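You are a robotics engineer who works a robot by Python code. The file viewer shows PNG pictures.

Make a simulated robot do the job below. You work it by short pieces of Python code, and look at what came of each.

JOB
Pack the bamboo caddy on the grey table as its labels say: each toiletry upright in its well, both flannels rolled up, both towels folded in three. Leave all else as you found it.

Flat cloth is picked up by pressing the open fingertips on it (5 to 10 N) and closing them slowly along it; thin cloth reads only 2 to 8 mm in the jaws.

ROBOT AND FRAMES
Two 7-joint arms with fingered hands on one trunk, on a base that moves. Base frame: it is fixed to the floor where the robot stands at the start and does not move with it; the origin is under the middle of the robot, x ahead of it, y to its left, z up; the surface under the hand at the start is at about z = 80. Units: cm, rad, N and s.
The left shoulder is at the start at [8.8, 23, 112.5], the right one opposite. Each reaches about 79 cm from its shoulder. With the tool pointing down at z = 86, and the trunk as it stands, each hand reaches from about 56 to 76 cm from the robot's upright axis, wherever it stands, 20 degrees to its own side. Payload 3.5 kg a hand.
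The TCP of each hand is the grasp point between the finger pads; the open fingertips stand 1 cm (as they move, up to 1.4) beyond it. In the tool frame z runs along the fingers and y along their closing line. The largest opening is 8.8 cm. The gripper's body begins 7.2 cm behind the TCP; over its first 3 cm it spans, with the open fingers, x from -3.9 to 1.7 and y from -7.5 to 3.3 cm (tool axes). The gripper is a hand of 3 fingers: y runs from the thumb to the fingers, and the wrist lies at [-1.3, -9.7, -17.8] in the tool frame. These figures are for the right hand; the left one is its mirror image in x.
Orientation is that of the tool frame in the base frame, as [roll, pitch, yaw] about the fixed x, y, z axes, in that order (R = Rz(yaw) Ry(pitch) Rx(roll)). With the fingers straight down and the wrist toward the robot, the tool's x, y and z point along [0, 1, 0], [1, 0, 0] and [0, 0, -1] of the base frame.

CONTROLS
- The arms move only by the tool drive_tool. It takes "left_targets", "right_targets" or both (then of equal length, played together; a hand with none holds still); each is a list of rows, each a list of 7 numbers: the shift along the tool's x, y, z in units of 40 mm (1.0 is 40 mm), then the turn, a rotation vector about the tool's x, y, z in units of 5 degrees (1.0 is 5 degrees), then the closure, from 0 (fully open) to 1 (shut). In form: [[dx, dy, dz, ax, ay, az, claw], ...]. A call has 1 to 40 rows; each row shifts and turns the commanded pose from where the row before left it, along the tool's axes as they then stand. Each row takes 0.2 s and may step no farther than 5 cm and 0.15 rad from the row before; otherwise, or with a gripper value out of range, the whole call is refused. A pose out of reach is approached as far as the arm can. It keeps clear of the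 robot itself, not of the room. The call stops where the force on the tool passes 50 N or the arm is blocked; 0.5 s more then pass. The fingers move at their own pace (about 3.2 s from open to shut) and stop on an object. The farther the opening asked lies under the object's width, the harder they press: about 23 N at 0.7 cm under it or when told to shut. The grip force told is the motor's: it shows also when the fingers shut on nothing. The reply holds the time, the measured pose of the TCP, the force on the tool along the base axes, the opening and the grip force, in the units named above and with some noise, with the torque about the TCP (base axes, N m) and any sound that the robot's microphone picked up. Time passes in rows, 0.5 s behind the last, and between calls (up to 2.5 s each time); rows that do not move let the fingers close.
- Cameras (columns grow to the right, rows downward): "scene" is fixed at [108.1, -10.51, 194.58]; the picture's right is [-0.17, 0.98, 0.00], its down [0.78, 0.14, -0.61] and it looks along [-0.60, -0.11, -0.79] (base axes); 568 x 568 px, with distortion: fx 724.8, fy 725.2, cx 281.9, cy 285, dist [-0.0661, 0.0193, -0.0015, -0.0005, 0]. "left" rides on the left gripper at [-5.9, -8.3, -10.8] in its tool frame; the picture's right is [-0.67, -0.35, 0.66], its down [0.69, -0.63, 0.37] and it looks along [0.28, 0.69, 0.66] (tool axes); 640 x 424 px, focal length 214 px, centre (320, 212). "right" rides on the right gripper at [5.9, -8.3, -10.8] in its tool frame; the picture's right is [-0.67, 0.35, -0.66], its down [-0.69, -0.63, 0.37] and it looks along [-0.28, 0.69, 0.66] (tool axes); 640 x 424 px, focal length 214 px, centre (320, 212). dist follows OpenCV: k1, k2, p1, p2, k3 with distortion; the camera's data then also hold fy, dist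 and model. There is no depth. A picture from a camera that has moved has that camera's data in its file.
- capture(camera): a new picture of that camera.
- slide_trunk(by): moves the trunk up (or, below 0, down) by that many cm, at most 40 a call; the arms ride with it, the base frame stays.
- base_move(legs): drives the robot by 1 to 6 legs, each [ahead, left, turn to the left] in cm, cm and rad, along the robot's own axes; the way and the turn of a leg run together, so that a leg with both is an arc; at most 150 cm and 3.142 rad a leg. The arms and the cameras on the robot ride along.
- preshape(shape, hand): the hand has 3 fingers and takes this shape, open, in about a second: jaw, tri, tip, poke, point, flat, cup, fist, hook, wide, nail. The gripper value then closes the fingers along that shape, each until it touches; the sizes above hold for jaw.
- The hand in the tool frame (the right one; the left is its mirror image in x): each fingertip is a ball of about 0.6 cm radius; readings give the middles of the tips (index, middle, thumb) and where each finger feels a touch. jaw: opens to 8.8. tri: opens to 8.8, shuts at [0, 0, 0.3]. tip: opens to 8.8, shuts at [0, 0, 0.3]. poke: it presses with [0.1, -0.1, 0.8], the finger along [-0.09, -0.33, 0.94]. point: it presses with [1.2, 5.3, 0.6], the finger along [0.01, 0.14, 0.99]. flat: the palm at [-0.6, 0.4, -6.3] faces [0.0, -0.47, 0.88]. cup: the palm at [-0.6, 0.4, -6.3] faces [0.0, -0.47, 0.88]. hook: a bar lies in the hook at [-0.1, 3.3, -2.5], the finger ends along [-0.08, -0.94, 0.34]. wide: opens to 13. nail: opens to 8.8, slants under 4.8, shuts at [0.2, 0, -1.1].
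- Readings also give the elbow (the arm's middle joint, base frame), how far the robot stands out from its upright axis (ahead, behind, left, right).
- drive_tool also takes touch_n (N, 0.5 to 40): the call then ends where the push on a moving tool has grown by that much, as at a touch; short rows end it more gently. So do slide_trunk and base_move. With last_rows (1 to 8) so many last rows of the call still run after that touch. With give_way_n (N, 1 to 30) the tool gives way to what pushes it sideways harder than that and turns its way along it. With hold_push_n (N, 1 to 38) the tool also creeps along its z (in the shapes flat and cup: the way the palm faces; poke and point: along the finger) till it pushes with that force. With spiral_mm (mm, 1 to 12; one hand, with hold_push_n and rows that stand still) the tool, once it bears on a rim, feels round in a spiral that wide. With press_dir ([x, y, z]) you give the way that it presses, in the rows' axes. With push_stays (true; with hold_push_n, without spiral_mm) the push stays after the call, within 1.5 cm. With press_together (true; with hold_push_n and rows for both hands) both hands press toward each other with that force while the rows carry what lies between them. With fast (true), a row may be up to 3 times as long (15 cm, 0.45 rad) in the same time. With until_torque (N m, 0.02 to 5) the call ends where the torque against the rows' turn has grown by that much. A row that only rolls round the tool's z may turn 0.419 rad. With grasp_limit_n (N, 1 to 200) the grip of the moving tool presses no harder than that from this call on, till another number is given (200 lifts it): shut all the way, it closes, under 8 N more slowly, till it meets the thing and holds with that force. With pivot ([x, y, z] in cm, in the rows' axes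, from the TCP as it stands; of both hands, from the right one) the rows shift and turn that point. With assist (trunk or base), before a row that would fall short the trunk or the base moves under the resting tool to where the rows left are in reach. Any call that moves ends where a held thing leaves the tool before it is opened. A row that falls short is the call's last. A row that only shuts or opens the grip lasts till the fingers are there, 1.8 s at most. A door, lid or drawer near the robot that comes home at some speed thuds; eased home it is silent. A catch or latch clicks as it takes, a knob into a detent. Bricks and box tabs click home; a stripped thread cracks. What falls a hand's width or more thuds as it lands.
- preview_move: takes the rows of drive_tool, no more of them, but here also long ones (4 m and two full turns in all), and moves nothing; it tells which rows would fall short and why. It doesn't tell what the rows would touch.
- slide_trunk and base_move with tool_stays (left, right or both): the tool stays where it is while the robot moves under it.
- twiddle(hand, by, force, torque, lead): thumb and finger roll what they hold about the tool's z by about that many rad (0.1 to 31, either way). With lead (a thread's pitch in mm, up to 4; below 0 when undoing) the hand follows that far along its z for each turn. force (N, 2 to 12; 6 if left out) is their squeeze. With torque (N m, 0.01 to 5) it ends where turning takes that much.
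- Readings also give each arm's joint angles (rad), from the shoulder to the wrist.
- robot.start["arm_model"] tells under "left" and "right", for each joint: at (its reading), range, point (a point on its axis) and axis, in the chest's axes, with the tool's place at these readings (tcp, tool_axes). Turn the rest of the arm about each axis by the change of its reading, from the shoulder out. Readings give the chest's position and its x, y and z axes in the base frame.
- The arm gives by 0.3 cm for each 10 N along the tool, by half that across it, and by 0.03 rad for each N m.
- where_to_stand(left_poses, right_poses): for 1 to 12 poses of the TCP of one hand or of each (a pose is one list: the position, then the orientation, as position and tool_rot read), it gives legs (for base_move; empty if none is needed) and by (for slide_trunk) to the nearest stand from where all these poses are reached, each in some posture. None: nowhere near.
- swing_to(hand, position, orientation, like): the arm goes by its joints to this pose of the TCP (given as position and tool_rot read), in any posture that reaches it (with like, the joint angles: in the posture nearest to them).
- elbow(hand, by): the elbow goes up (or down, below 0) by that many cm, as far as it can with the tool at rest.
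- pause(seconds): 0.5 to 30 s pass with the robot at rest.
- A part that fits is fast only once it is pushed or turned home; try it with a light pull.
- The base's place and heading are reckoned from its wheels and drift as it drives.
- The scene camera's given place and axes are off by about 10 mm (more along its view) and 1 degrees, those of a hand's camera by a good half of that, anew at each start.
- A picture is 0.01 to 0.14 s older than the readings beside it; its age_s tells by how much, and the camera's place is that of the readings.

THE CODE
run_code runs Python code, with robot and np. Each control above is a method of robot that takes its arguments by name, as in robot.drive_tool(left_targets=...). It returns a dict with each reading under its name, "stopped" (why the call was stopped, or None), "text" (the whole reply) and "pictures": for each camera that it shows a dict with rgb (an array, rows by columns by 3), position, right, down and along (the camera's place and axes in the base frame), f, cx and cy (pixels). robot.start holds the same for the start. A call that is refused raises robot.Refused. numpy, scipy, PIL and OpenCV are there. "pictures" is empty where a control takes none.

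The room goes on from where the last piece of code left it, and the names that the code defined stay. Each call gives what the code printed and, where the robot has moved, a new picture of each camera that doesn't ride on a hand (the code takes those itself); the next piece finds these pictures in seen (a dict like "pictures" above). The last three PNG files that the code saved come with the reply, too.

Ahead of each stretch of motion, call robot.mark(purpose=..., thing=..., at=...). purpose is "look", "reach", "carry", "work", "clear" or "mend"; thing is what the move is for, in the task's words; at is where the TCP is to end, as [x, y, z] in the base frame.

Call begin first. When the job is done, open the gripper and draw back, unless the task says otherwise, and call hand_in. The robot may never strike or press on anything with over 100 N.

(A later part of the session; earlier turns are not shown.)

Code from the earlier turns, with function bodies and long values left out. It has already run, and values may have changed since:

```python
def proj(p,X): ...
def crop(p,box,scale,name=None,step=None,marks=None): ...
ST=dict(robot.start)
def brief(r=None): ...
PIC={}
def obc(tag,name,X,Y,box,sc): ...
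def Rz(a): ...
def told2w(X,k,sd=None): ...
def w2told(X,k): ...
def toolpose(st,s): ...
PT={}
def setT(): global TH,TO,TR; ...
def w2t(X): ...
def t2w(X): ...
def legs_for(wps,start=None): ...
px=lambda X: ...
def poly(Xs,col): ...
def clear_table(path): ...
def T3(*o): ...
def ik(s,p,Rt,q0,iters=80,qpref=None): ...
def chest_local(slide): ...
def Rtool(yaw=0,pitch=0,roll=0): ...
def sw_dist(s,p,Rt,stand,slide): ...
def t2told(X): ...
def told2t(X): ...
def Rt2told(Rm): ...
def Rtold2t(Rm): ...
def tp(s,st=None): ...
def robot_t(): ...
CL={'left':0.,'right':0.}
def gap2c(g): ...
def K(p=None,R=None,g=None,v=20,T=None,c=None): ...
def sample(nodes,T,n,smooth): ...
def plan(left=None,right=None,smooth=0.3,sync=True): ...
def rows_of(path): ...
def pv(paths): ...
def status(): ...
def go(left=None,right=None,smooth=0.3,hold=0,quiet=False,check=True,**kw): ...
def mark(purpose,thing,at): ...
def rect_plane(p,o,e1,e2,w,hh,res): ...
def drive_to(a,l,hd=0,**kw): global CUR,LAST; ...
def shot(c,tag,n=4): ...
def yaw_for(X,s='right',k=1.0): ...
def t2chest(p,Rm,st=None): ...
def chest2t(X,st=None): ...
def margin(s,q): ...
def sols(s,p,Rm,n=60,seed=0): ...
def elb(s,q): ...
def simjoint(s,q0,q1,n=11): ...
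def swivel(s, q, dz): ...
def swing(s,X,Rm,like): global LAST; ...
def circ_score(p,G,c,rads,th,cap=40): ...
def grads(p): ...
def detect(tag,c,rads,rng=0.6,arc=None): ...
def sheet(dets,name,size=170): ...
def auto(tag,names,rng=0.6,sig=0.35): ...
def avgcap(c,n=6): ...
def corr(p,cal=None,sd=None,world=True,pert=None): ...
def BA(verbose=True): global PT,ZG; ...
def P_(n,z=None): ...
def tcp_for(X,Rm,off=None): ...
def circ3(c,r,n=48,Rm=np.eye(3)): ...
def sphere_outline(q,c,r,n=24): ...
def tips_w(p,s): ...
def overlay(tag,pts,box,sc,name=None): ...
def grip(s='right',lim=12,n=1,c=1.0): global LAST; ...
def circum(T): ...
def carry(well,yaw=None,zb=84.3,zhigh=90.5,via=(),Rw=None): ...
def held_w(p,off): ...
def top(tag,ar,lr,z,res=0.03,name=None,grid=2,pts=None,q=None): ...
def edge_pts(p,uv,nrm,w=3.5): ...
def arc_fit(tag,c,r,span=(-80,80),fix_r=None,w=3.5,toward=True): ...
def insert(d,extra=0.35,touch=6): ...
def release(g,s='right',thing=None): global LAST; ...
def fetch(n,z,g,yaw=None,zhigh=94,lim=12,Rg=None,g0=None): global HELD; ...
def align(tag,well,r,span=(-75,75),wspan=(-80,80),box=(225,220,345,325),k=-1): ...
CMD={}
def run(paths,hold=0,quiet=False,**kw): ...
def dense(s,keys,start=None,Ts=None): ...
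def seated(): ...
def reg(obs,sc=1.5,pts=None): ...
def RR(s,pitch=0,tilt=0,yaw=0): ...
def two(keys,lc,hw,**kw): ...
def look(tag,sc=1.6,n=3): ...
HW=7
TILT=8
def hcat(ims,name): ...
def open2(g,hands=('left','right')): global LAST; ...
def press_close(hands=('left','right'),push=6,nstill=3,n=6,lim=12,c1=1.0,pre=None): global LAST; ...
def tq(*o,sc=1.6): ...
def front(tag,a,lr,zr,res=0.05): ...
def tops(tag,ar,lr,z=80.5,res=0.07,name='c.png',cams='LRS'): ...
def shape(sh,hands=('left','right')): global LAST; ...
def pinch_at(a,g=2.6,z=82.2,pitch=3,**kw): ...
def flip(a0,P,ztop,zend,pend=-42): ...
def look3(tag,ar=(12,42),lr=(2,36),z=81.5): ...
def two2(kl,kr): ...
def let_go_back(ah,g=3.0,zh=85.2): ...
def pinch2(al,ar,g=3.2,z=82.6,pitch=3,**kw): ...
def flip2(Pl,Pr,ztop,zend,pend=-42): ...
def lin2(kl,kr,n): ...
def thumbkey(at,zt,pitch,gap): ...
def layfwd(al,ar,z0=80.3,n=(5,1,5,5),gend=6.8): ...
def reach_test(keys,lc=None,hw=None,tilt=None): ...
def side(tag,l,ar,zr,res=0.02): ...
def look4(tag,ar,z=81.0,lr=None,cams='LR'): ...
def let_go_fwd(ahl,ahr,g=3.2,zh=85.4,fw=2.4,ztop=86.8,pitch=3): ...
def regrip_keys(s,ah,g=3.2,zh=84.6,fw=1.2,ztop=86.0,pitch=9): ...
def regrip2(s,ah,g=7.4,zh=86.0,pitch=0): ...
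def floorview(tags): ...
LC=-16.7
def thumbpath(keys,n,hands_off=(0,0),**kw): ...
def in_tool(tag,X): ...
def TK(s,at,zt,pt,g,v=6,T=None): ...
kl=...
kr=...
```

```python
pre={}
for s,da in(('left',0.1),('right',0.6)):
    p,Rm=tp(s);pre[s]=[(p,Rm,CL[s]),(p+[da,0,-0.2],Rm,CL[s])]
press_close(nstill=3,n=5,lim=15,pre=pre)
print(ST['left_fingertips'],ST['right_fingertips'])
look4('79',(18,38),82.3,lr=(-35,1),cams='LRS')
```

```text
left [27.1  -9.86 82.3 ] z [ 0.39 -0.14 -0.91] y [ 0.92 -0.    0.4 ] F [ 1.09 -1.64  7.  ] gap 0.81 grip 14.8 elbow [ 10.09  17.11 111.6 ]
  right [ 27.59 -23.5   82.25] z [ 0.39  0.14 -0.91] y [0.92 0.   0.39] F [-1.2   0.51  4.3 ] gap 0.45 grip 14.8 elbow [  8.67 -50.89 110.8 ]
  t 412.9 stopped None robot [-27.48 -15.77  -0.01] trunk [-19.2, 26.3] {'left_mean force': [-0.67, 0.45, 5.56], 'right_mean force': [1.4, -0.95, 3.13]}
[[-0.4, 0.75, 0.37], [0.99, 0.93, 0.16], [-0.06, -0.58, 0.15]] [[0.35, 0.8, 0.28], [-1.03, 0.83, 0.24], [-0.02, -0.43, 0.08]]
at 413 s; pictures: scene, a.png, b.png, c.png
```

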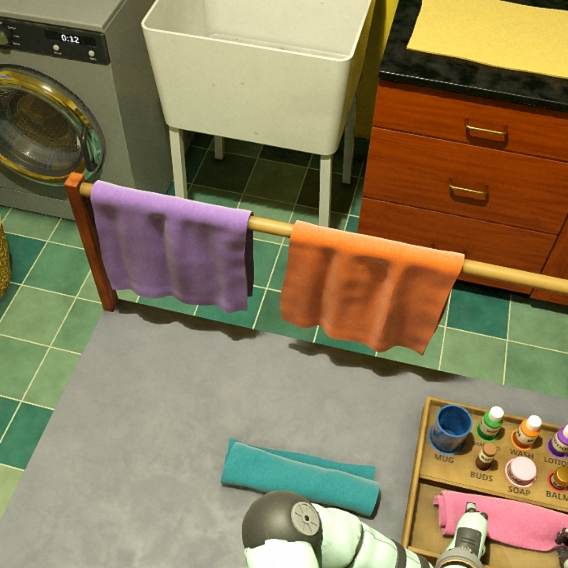

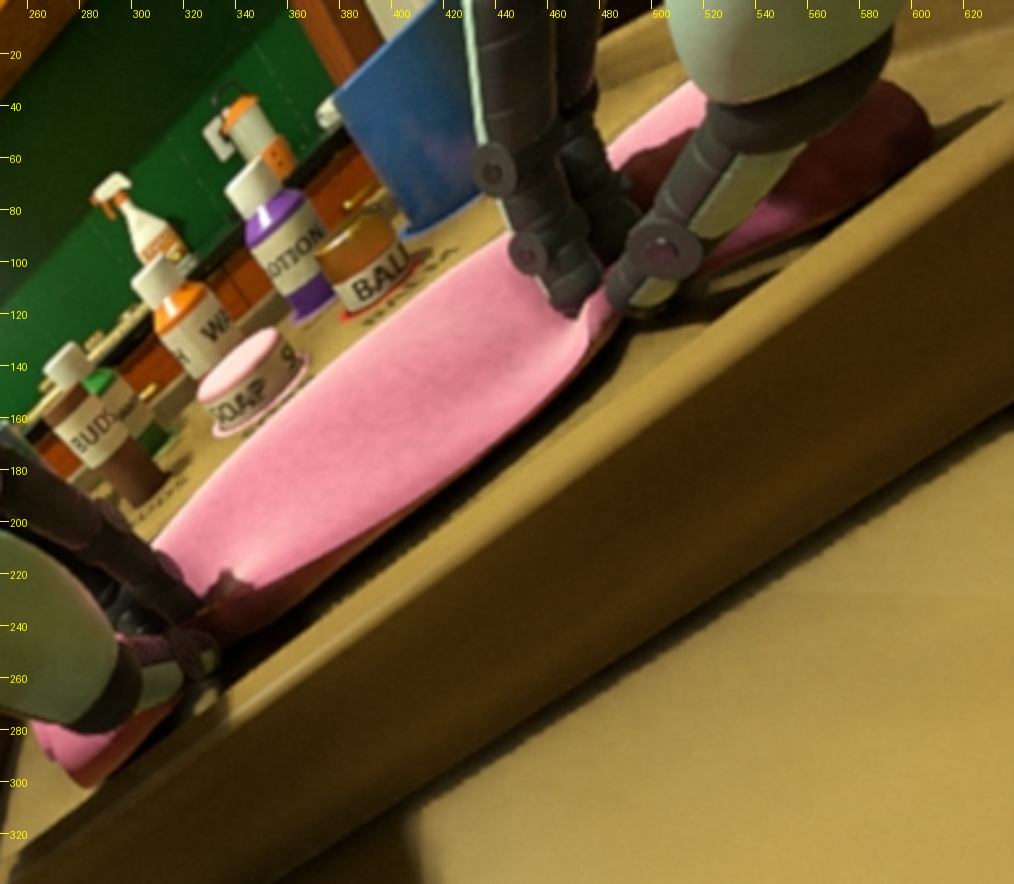

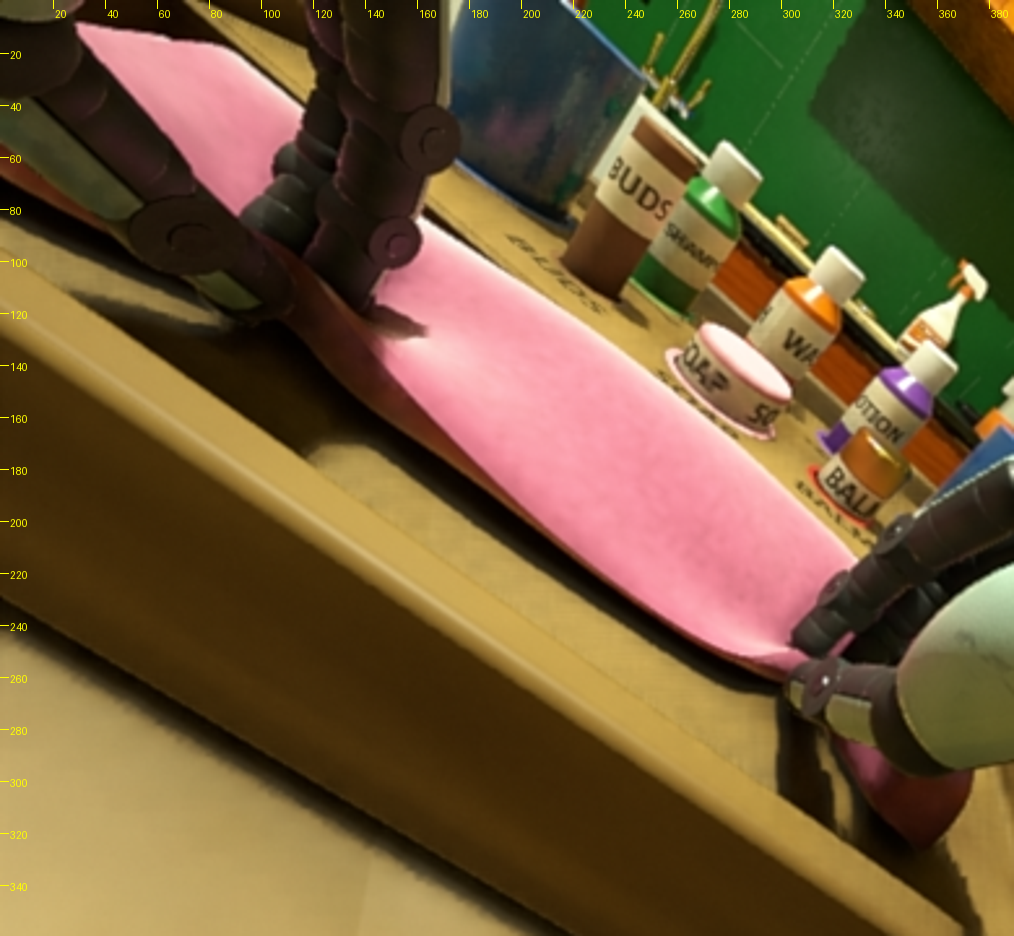

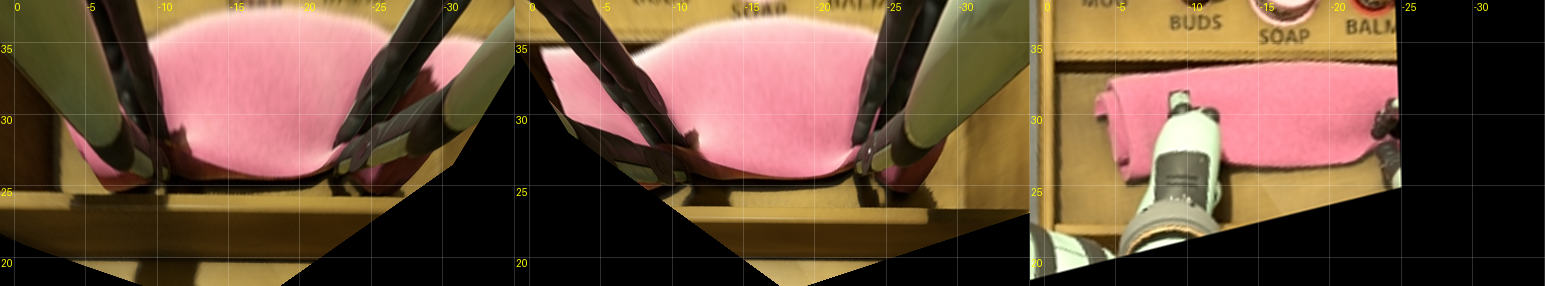

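```python
mark('mend','pink flannel',[21,LC,100])
go(**two2([(27.0,85,18,0,6),(25,91,12,0,9),(21,100,8,0,11)],[(27.3,85,18,0,6),(25,91,12,0,9),(21,100,8,0,11)]),smooth=0.3,hold=2)
look('80')
```

```text
left [21.11 -9.63 99.74] z [ 0.14 -0.14 -0.98] y [0.99 0.   0.14] F [-0.09 -1.23 -0.4 ] gap 0.62 grip 14.9 elbow [  4.77  20.36 127.  ]
  right [ 21.11 -23.65  99.88] z [ 0.13  0.14 -0.98] y [0.99 0.   0.14] F [-0.76  2.1   0.  ] gap 0.34 grip 14.9 elbow [  3.59 -53.79 126.3 ]
  t 416.1 stopped None robot [-27.48 -15.77  -0.01] trunk [-19.2, 26.3] {'left_mean force': [0.31, 1.27, -0.37], 'right_mean force': [0.48, -1.96, 0.13]}
at 417 s; pictures: scene, a.png, b.png
```

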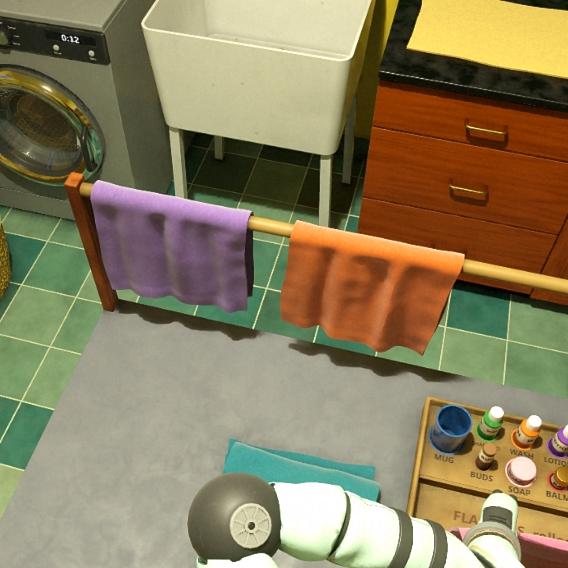

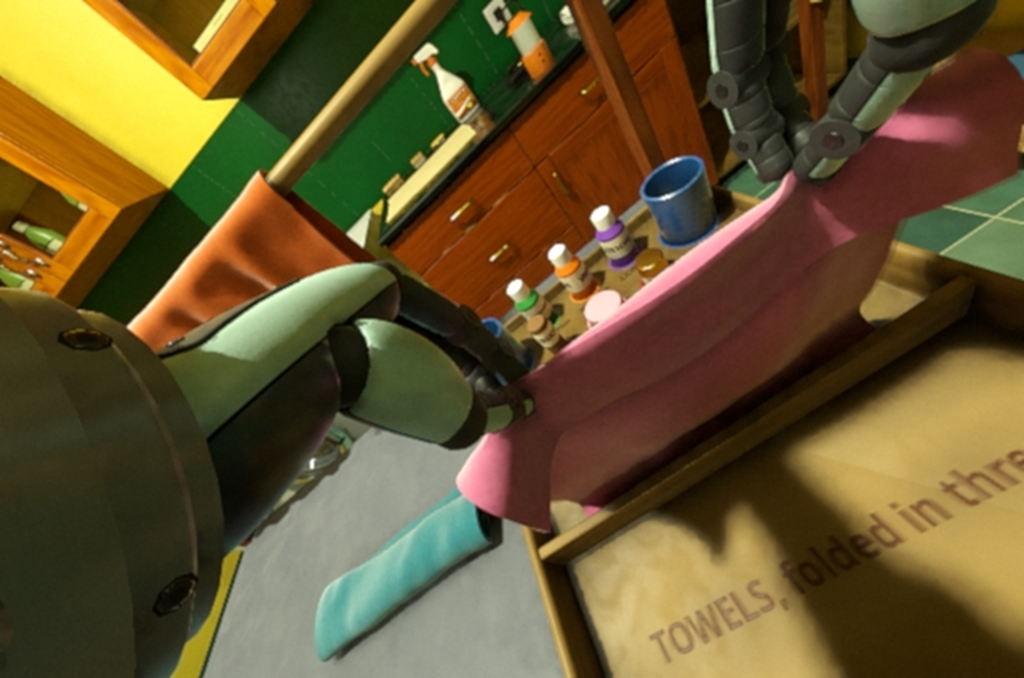

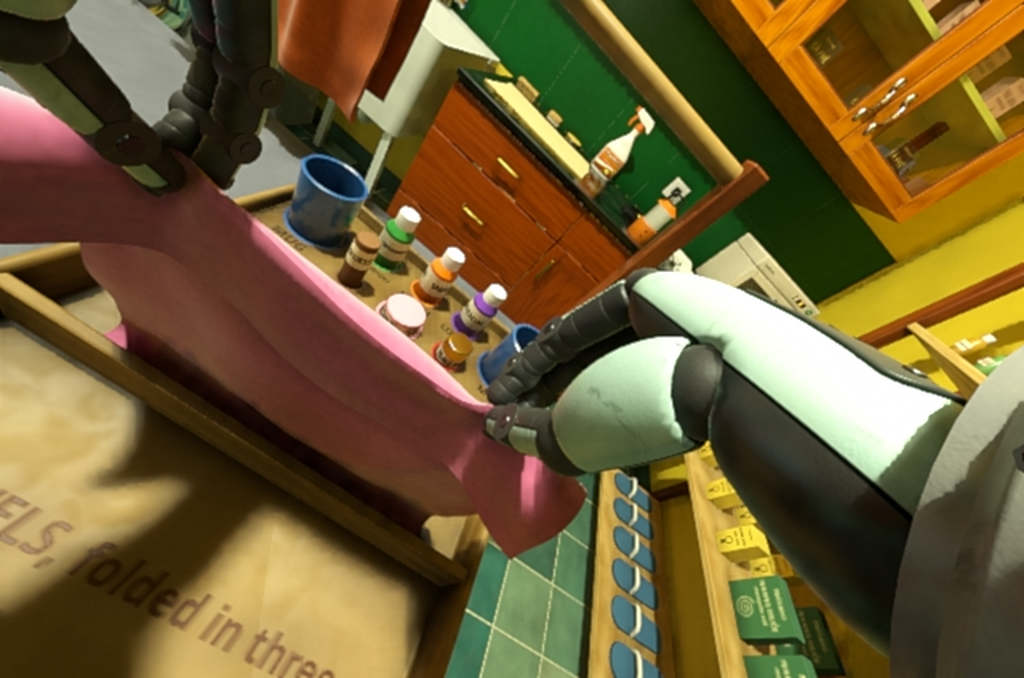

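```python
mark('mend','pink flannel',[18,47.4,107])
go(**two([(21,105,8,0,12),(18.5,107.5,6,0,10)],LC,HW,tilt=TILT),smooth=0.25,quiet=True)
drive_to(-28,47.0)
look('81')
```

```text
[[-0.78, 62.76, 0.0081]]
  left [ 18.67  52.65 107.42] z [ 0.1  -0.14 -0.99] y [0.99 0.   0.1 ] F [-0.82 -0.55 -1.  ] gap 0.62 grip 14.8 elbow [  1.14  83.45 131.5 ]
  right [ 18.69  38.65 107.46] z [ 0.11  0.13 -0.99] y [ 0.99 -0.01  0.11] F [-1.5   1.67  0.6 ] gap 0.34 grip 15.1 elbow [  0.21   7.82 130.5 ]
  t 422.3 stopped None robot [-27.51  46.57  -0.01] trunk [-19.1, 26.4] {}
at 424 s; pictures: scene, a.png, b.png
```

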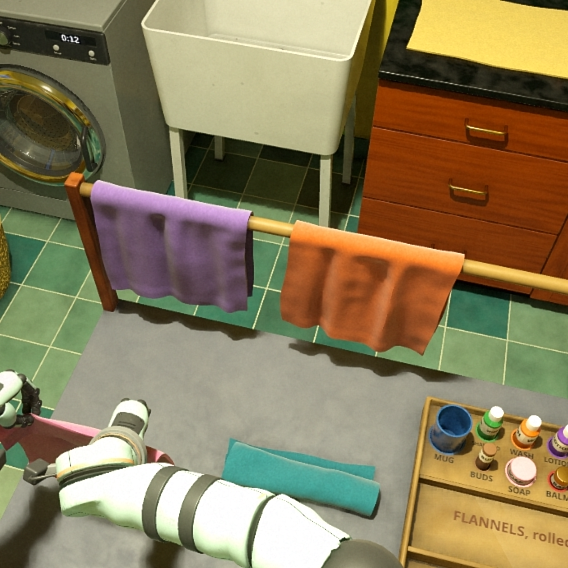

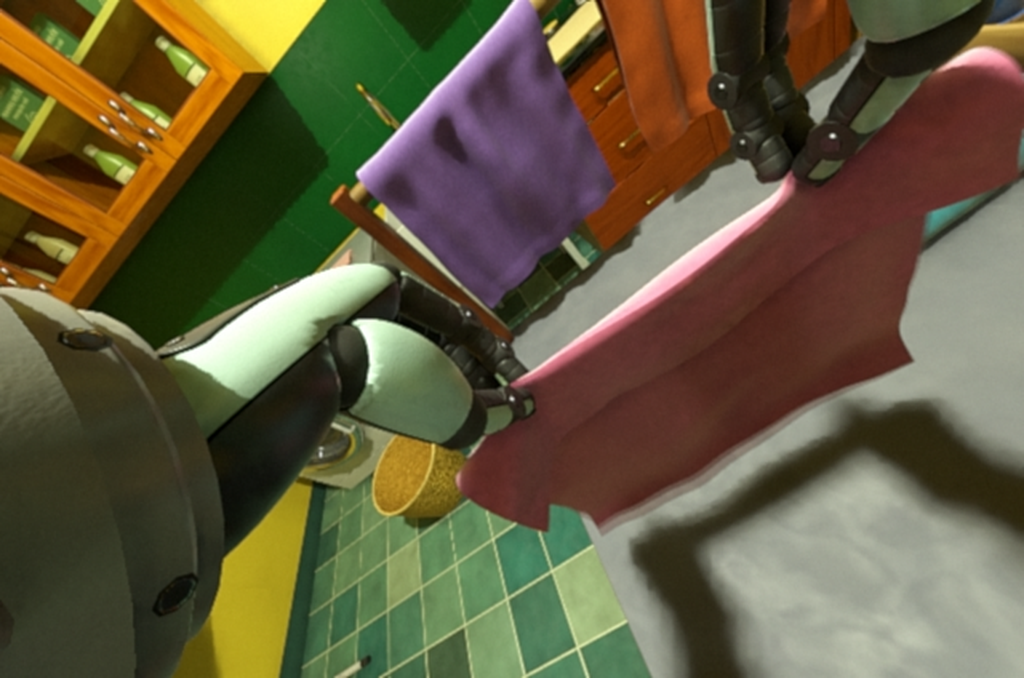

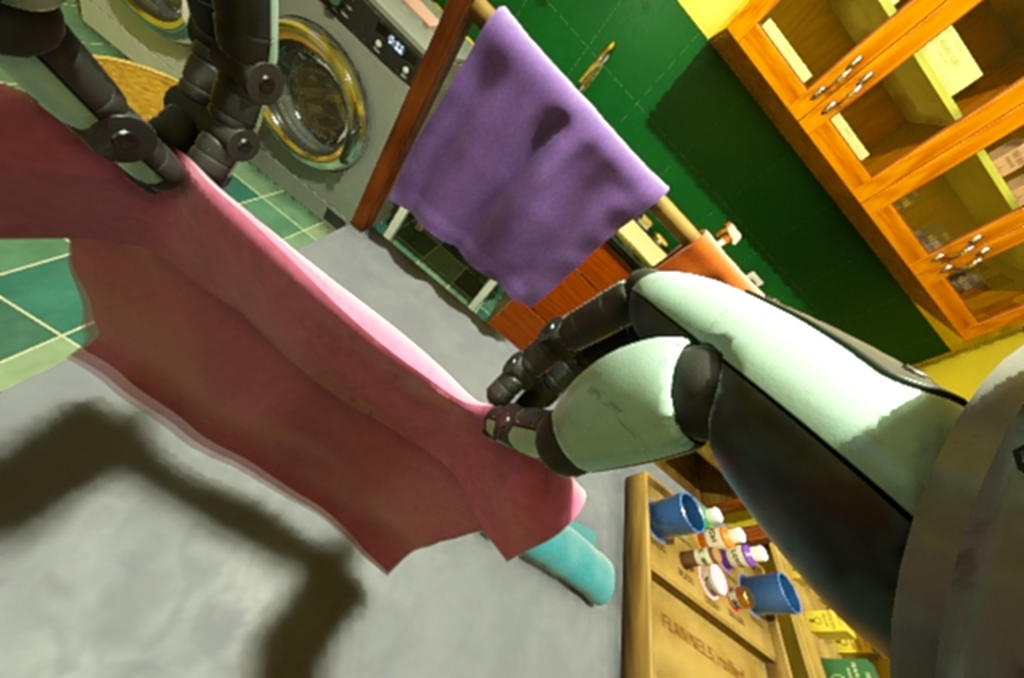

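```python
print('bottom R',tq(('L81',913,361),('R81',388,574)));print('bottom L',tq(('L81',600,530),('R81',68,362)))
print('flap R',tq(('L81',1021,174),('R81',509,561)))
for a in(17.5,18.5):
    pass
hcat([front('L81',18,(30,62),(84,110)),front('R81',18,(30,62),(84,110))],'a.png')
for n,obs in(('postR',('R81',None)),):
    pass
print(proj(corr(PIC['L81']),PT['postR'])*1.6,proj(corr(PIC['R81']),PT['cadNR'])*1.6)
```

```text
bottom R (array([16.73, 34.01, 88.79]), [0.18, 0.18])
bottom L (array([17.77, 57.22, 90.02]), [0.48, 0.48])
flap R (array([ 15.57,  34.17, 103.9 ]), [0.02, 0.02])
[[330.18 201.25]] [[641.31 468.84]]
at 424 s; pictures: a.png
```

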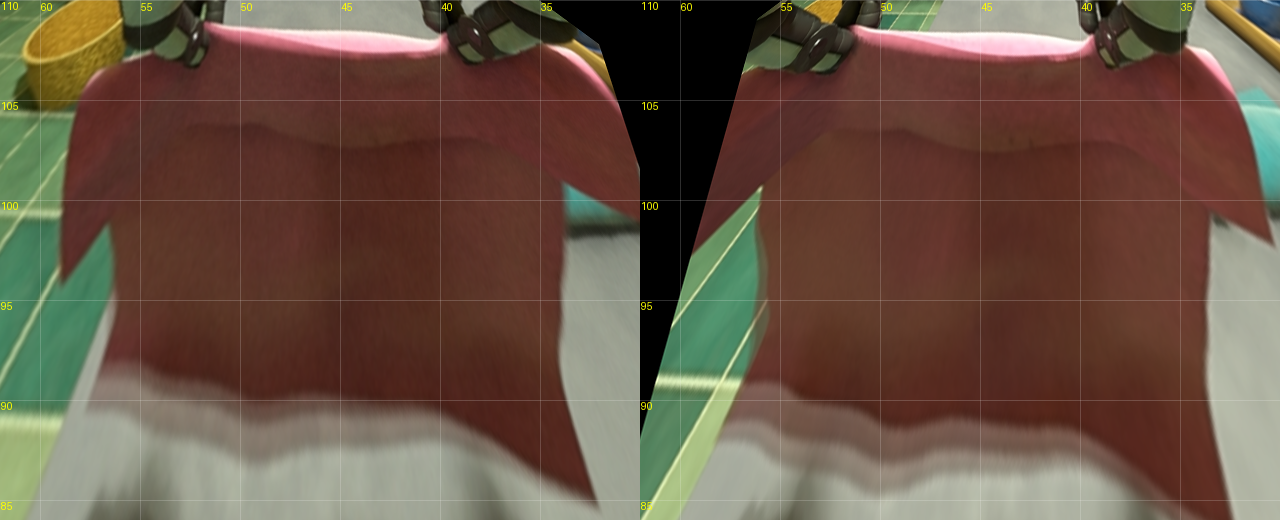

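```python
LC=47.0
mark('work','pink flannel',[33.5,LC,84.8])
go(**two([(16.5,100.5,4,0,12),(19,97.0,4,0,10),(27.5,89.5,15,0,12),(33.6,84.8,38,0,9)],LC,HW,tilt=TILT),smooth=0.3,hold=1)
look4('82',(12,40),80.8,cams='LRS')
```

```text
left [33.55 53.92 84.77] z [ 0.61 -0.14 -0.78] y [0.79 0.   0.62] F [-1.9  -0.73  1.2 ] gap 0.62 grip 14.4 elbow [  9.45  81.11 108.6 ]
  right [33.57 39.94 84.76] z [ 0.61  0.14 -0.78] y [0.79 0.   0.62] F [-1.01  1.15 -0.5 ] gap 0.22 grip 15.2 elbow [  9.2  12.8 108.5]
  t 427.9 stopped None robot [-27.52  46.55  -0.01] trunk [-19.1, 26.4] {}
at 428 s; pictures: scene, a.png, b.png, c.png
```

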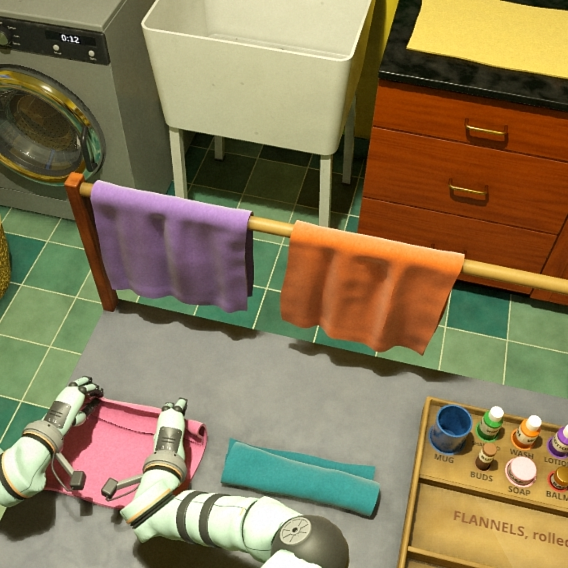

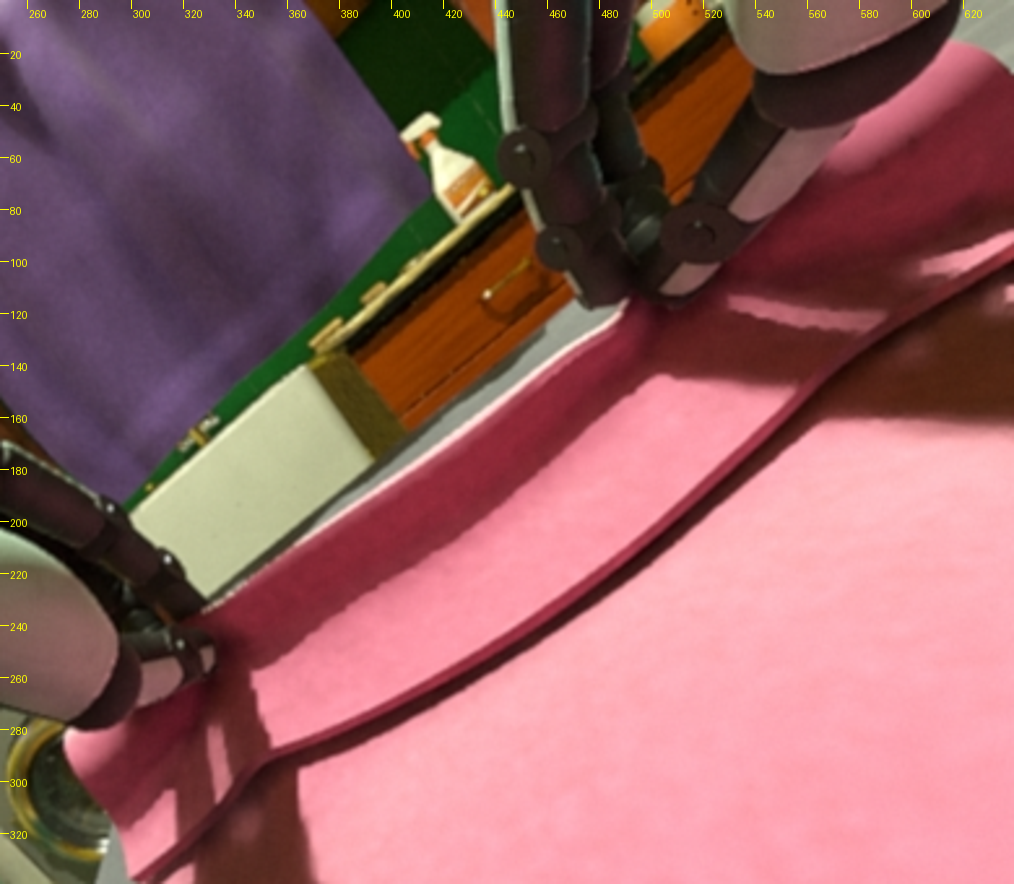

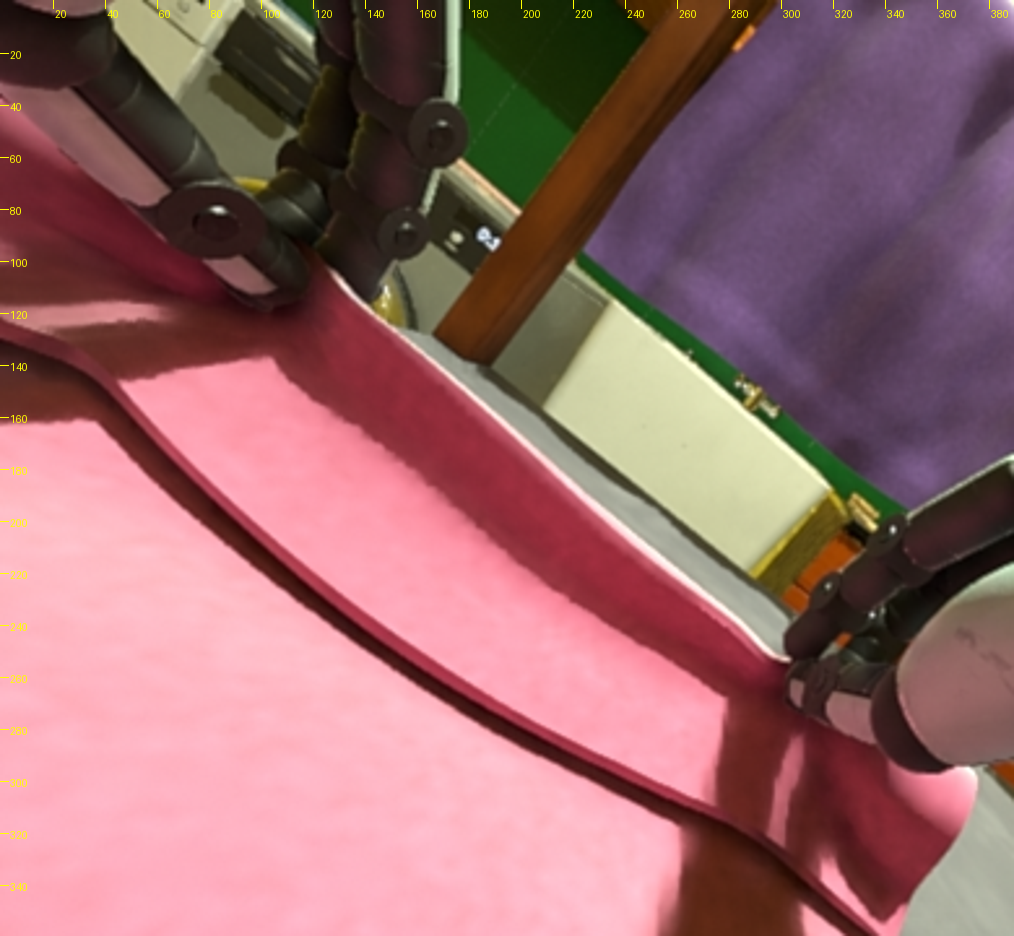

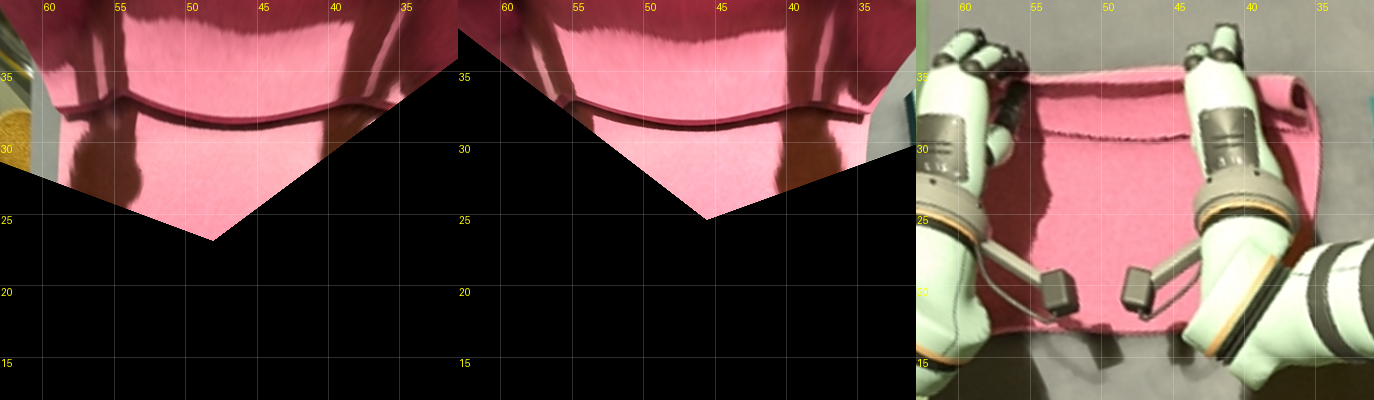

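```python
mark('work','pink flannel',[27,LC,82.7])
go(**two([(32.8,86.1,40,0,5),(31.0,85.6,40,0,5)],LC,HW,tilt=TILT),smooth=0.2)
look4('83',(12,40),80.8,cams='LRS')
```

```text
left [31.08 53.97 85.71] z [ 0.64 -0.14 -0.76] y [ 0.76 -0.    0.64] F [-0.97 -0.87  1.  ] gap 0.62 grip 15.5 elbow [  8.59  82.58 107.  ]
  right [31.02 39.96 85.59] z [ 0.64  0.14 -0.76] y [ 0.77 -0.    0.64] F [ 0.06  0.82 -0.4 ] gap 0.17 grip 15.1 elbow [  8.36  11.24 106.7 ]
  t 429.5 stopped None robot [-27.51  46.55  -0.01] trunk [-19.1, 26.4] {}
at 429 s; pictures: scene, a.png, b.png, c.png
```

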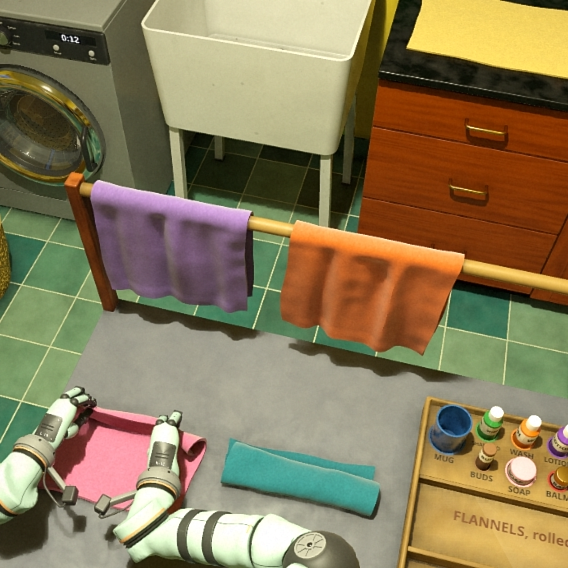

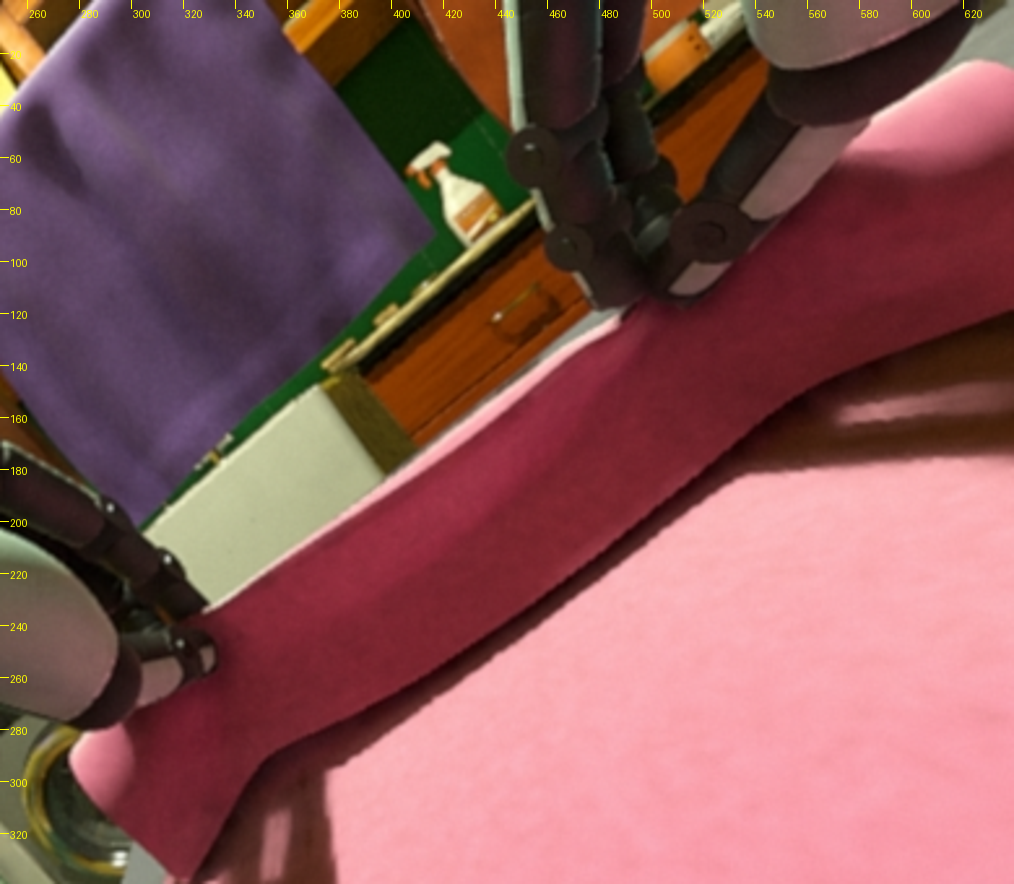

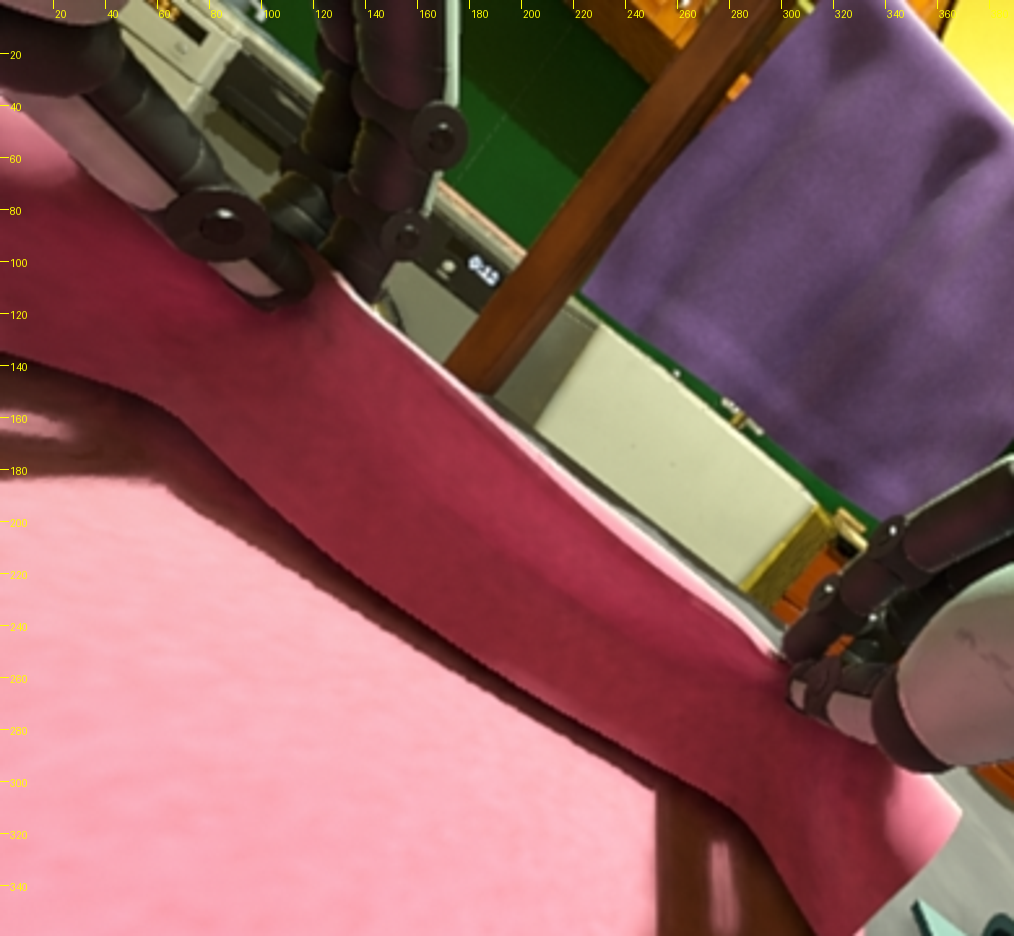

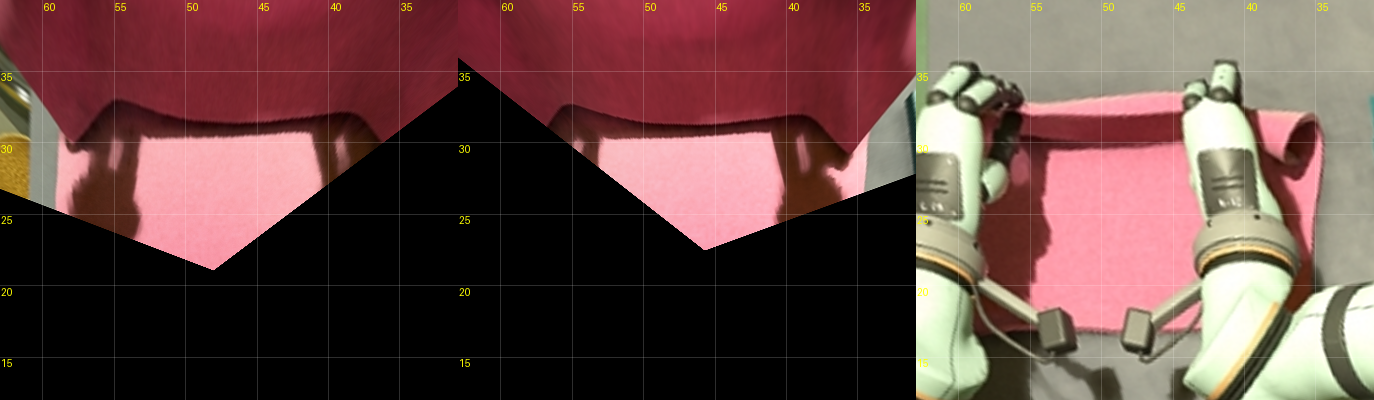

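```python
go(**two([(29.6,84.8,40,0,4),(28.1,83.7,40,0,4),(26.7,82.6,40,0,4)],LC,HW,tilt=TILT),smooth=0.2,hold=1)
look4('84',(12,40),81.5,cams='LRS')
```

```text
left [26.67 54.06 82.58] z [ 0.64 -0.14 -0.76] y [ 0.76 -0.    0.64] F [-0.03 -1.63  1.4 ] gap 0.62 grip 15.1 elbow [  6.91  83.52 102.7 ]
  right [26.66 39.99 82.65] z [ 0.64  0.14 -0.76] y [0.76 0.   0.64] F [-0.39  2.27 -0.2 ] gap 0.17 grip 15.0 elbow [  6.78  10.36 102.4 ]
  t 431.6 stopped None robot [-27.51  46.55  -0.01] trunk [-19.1, 26.4] {}
at 432 s; pictures: scene, a.png, b.png, c.png
```

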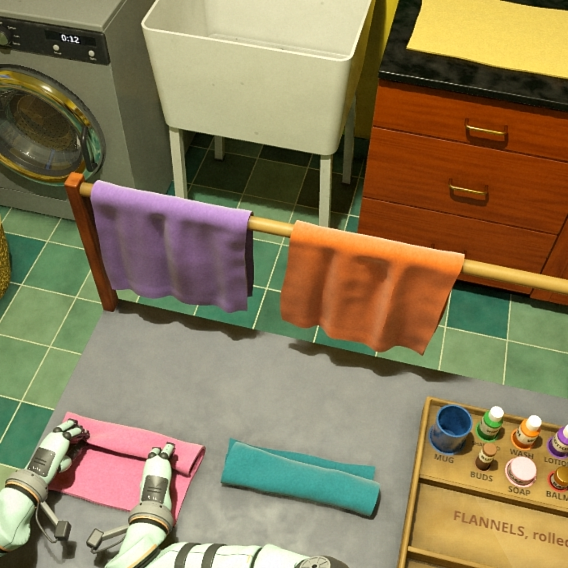

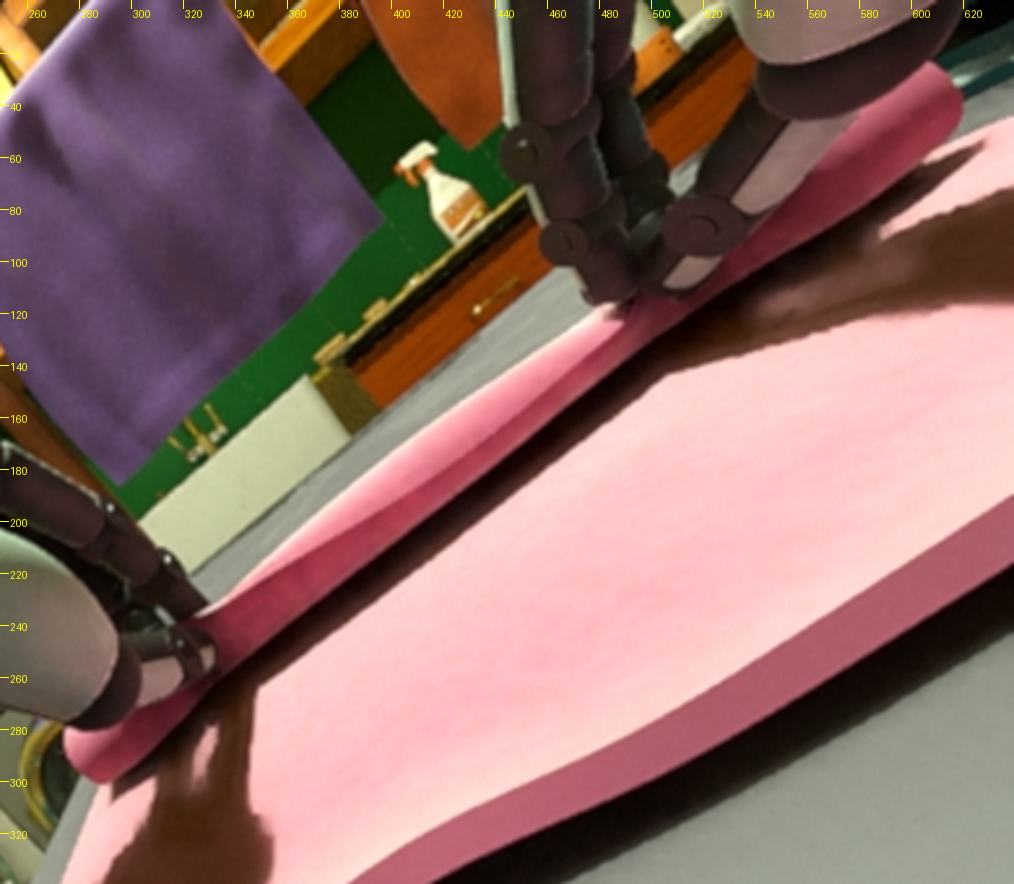

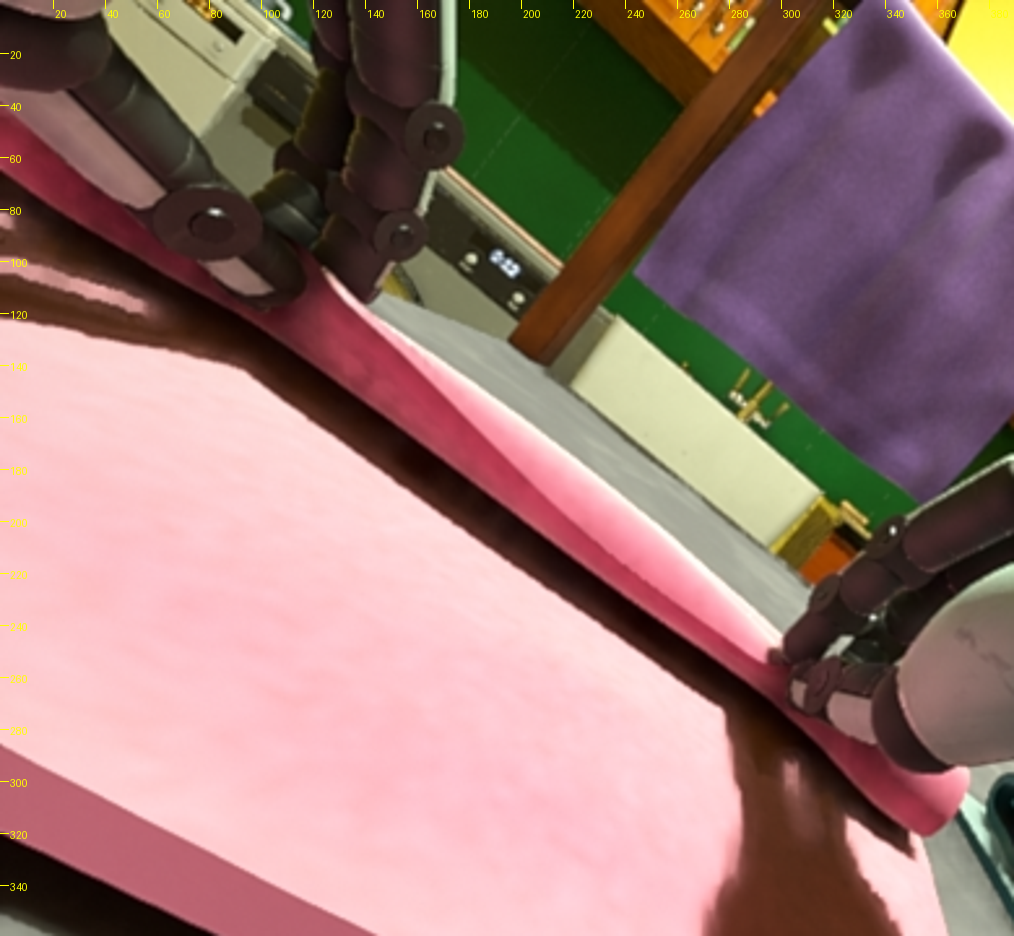

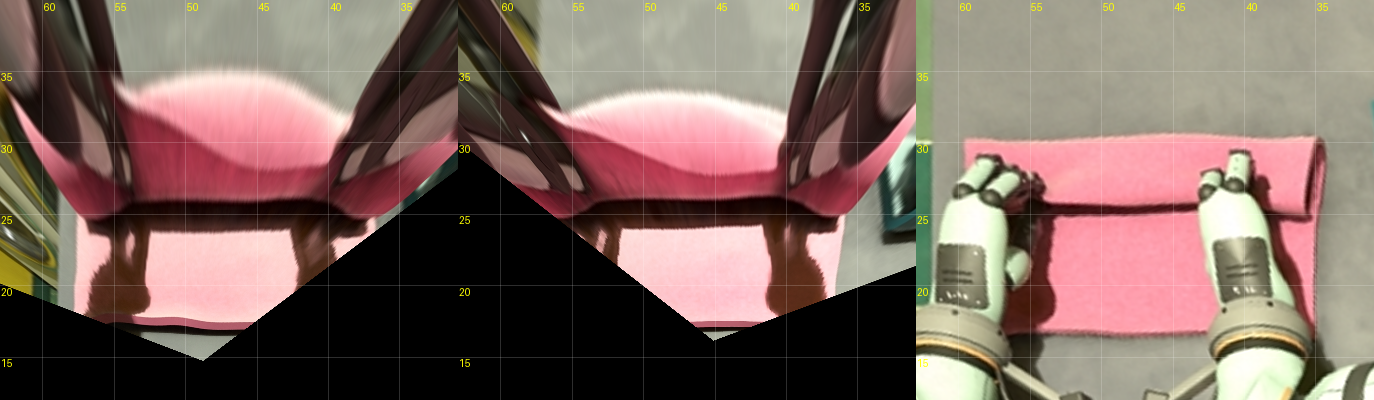

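```python
def regrip_m(s,ah,g=3.4,zh=85.2,bw=1.2,ztop=86.3,pitch=-16):
    sg=1 if s=='left' else -1;p,Rm=tp(s);L=LC+sg*HW
    return [K([p[0]-.1,L,p[2]+.35],Rm,g=1.8,T=0.5),K([p[0]-bw,L,p[2]+1.3],RR(s,32,TILT),v=5),K([p[0]-bw,L,ztop],RR(s,18,TILT),g=g,v=9),K([ah-.2,L,ztop],RR(s,pitch+5,TILT),v=11),K([ah,L,zh],RR(s,pitch,TILT),v=8)]
mark('reach','pink flannel',[29.3,LC,85.2])
go(left=regrip_m('left',29.3),right=regrip_m('right',29.3),smooth=0.3)
look4('85',(12,40),81.5,cams='LRS')
```

```text
left [29.36 54.08 85.11] z [-0.28 -0.14 -0.95] y [ 0.96 -0.   -0.28] F [0.48 0.18 2.  ] gap 3.42 grip 0.0 elbow [  9.66  81.04 113.1 ]
  right [29.34 40.07 85.2 ] z [-0.28  0.14 -0.95] y [ 0.96  0.01 -0.28] F [-1.75  2.54  1.8 ] gap 3.42 grip 0.1 elbow [  9.5   12.85 112.3 ]
  t 435.7 stopped None robot [-27.51  46.55  -0.01] trunk [-19.1, 26.4] {}
at 436 s; pictures: scene, a.png, b.png, c.png
```

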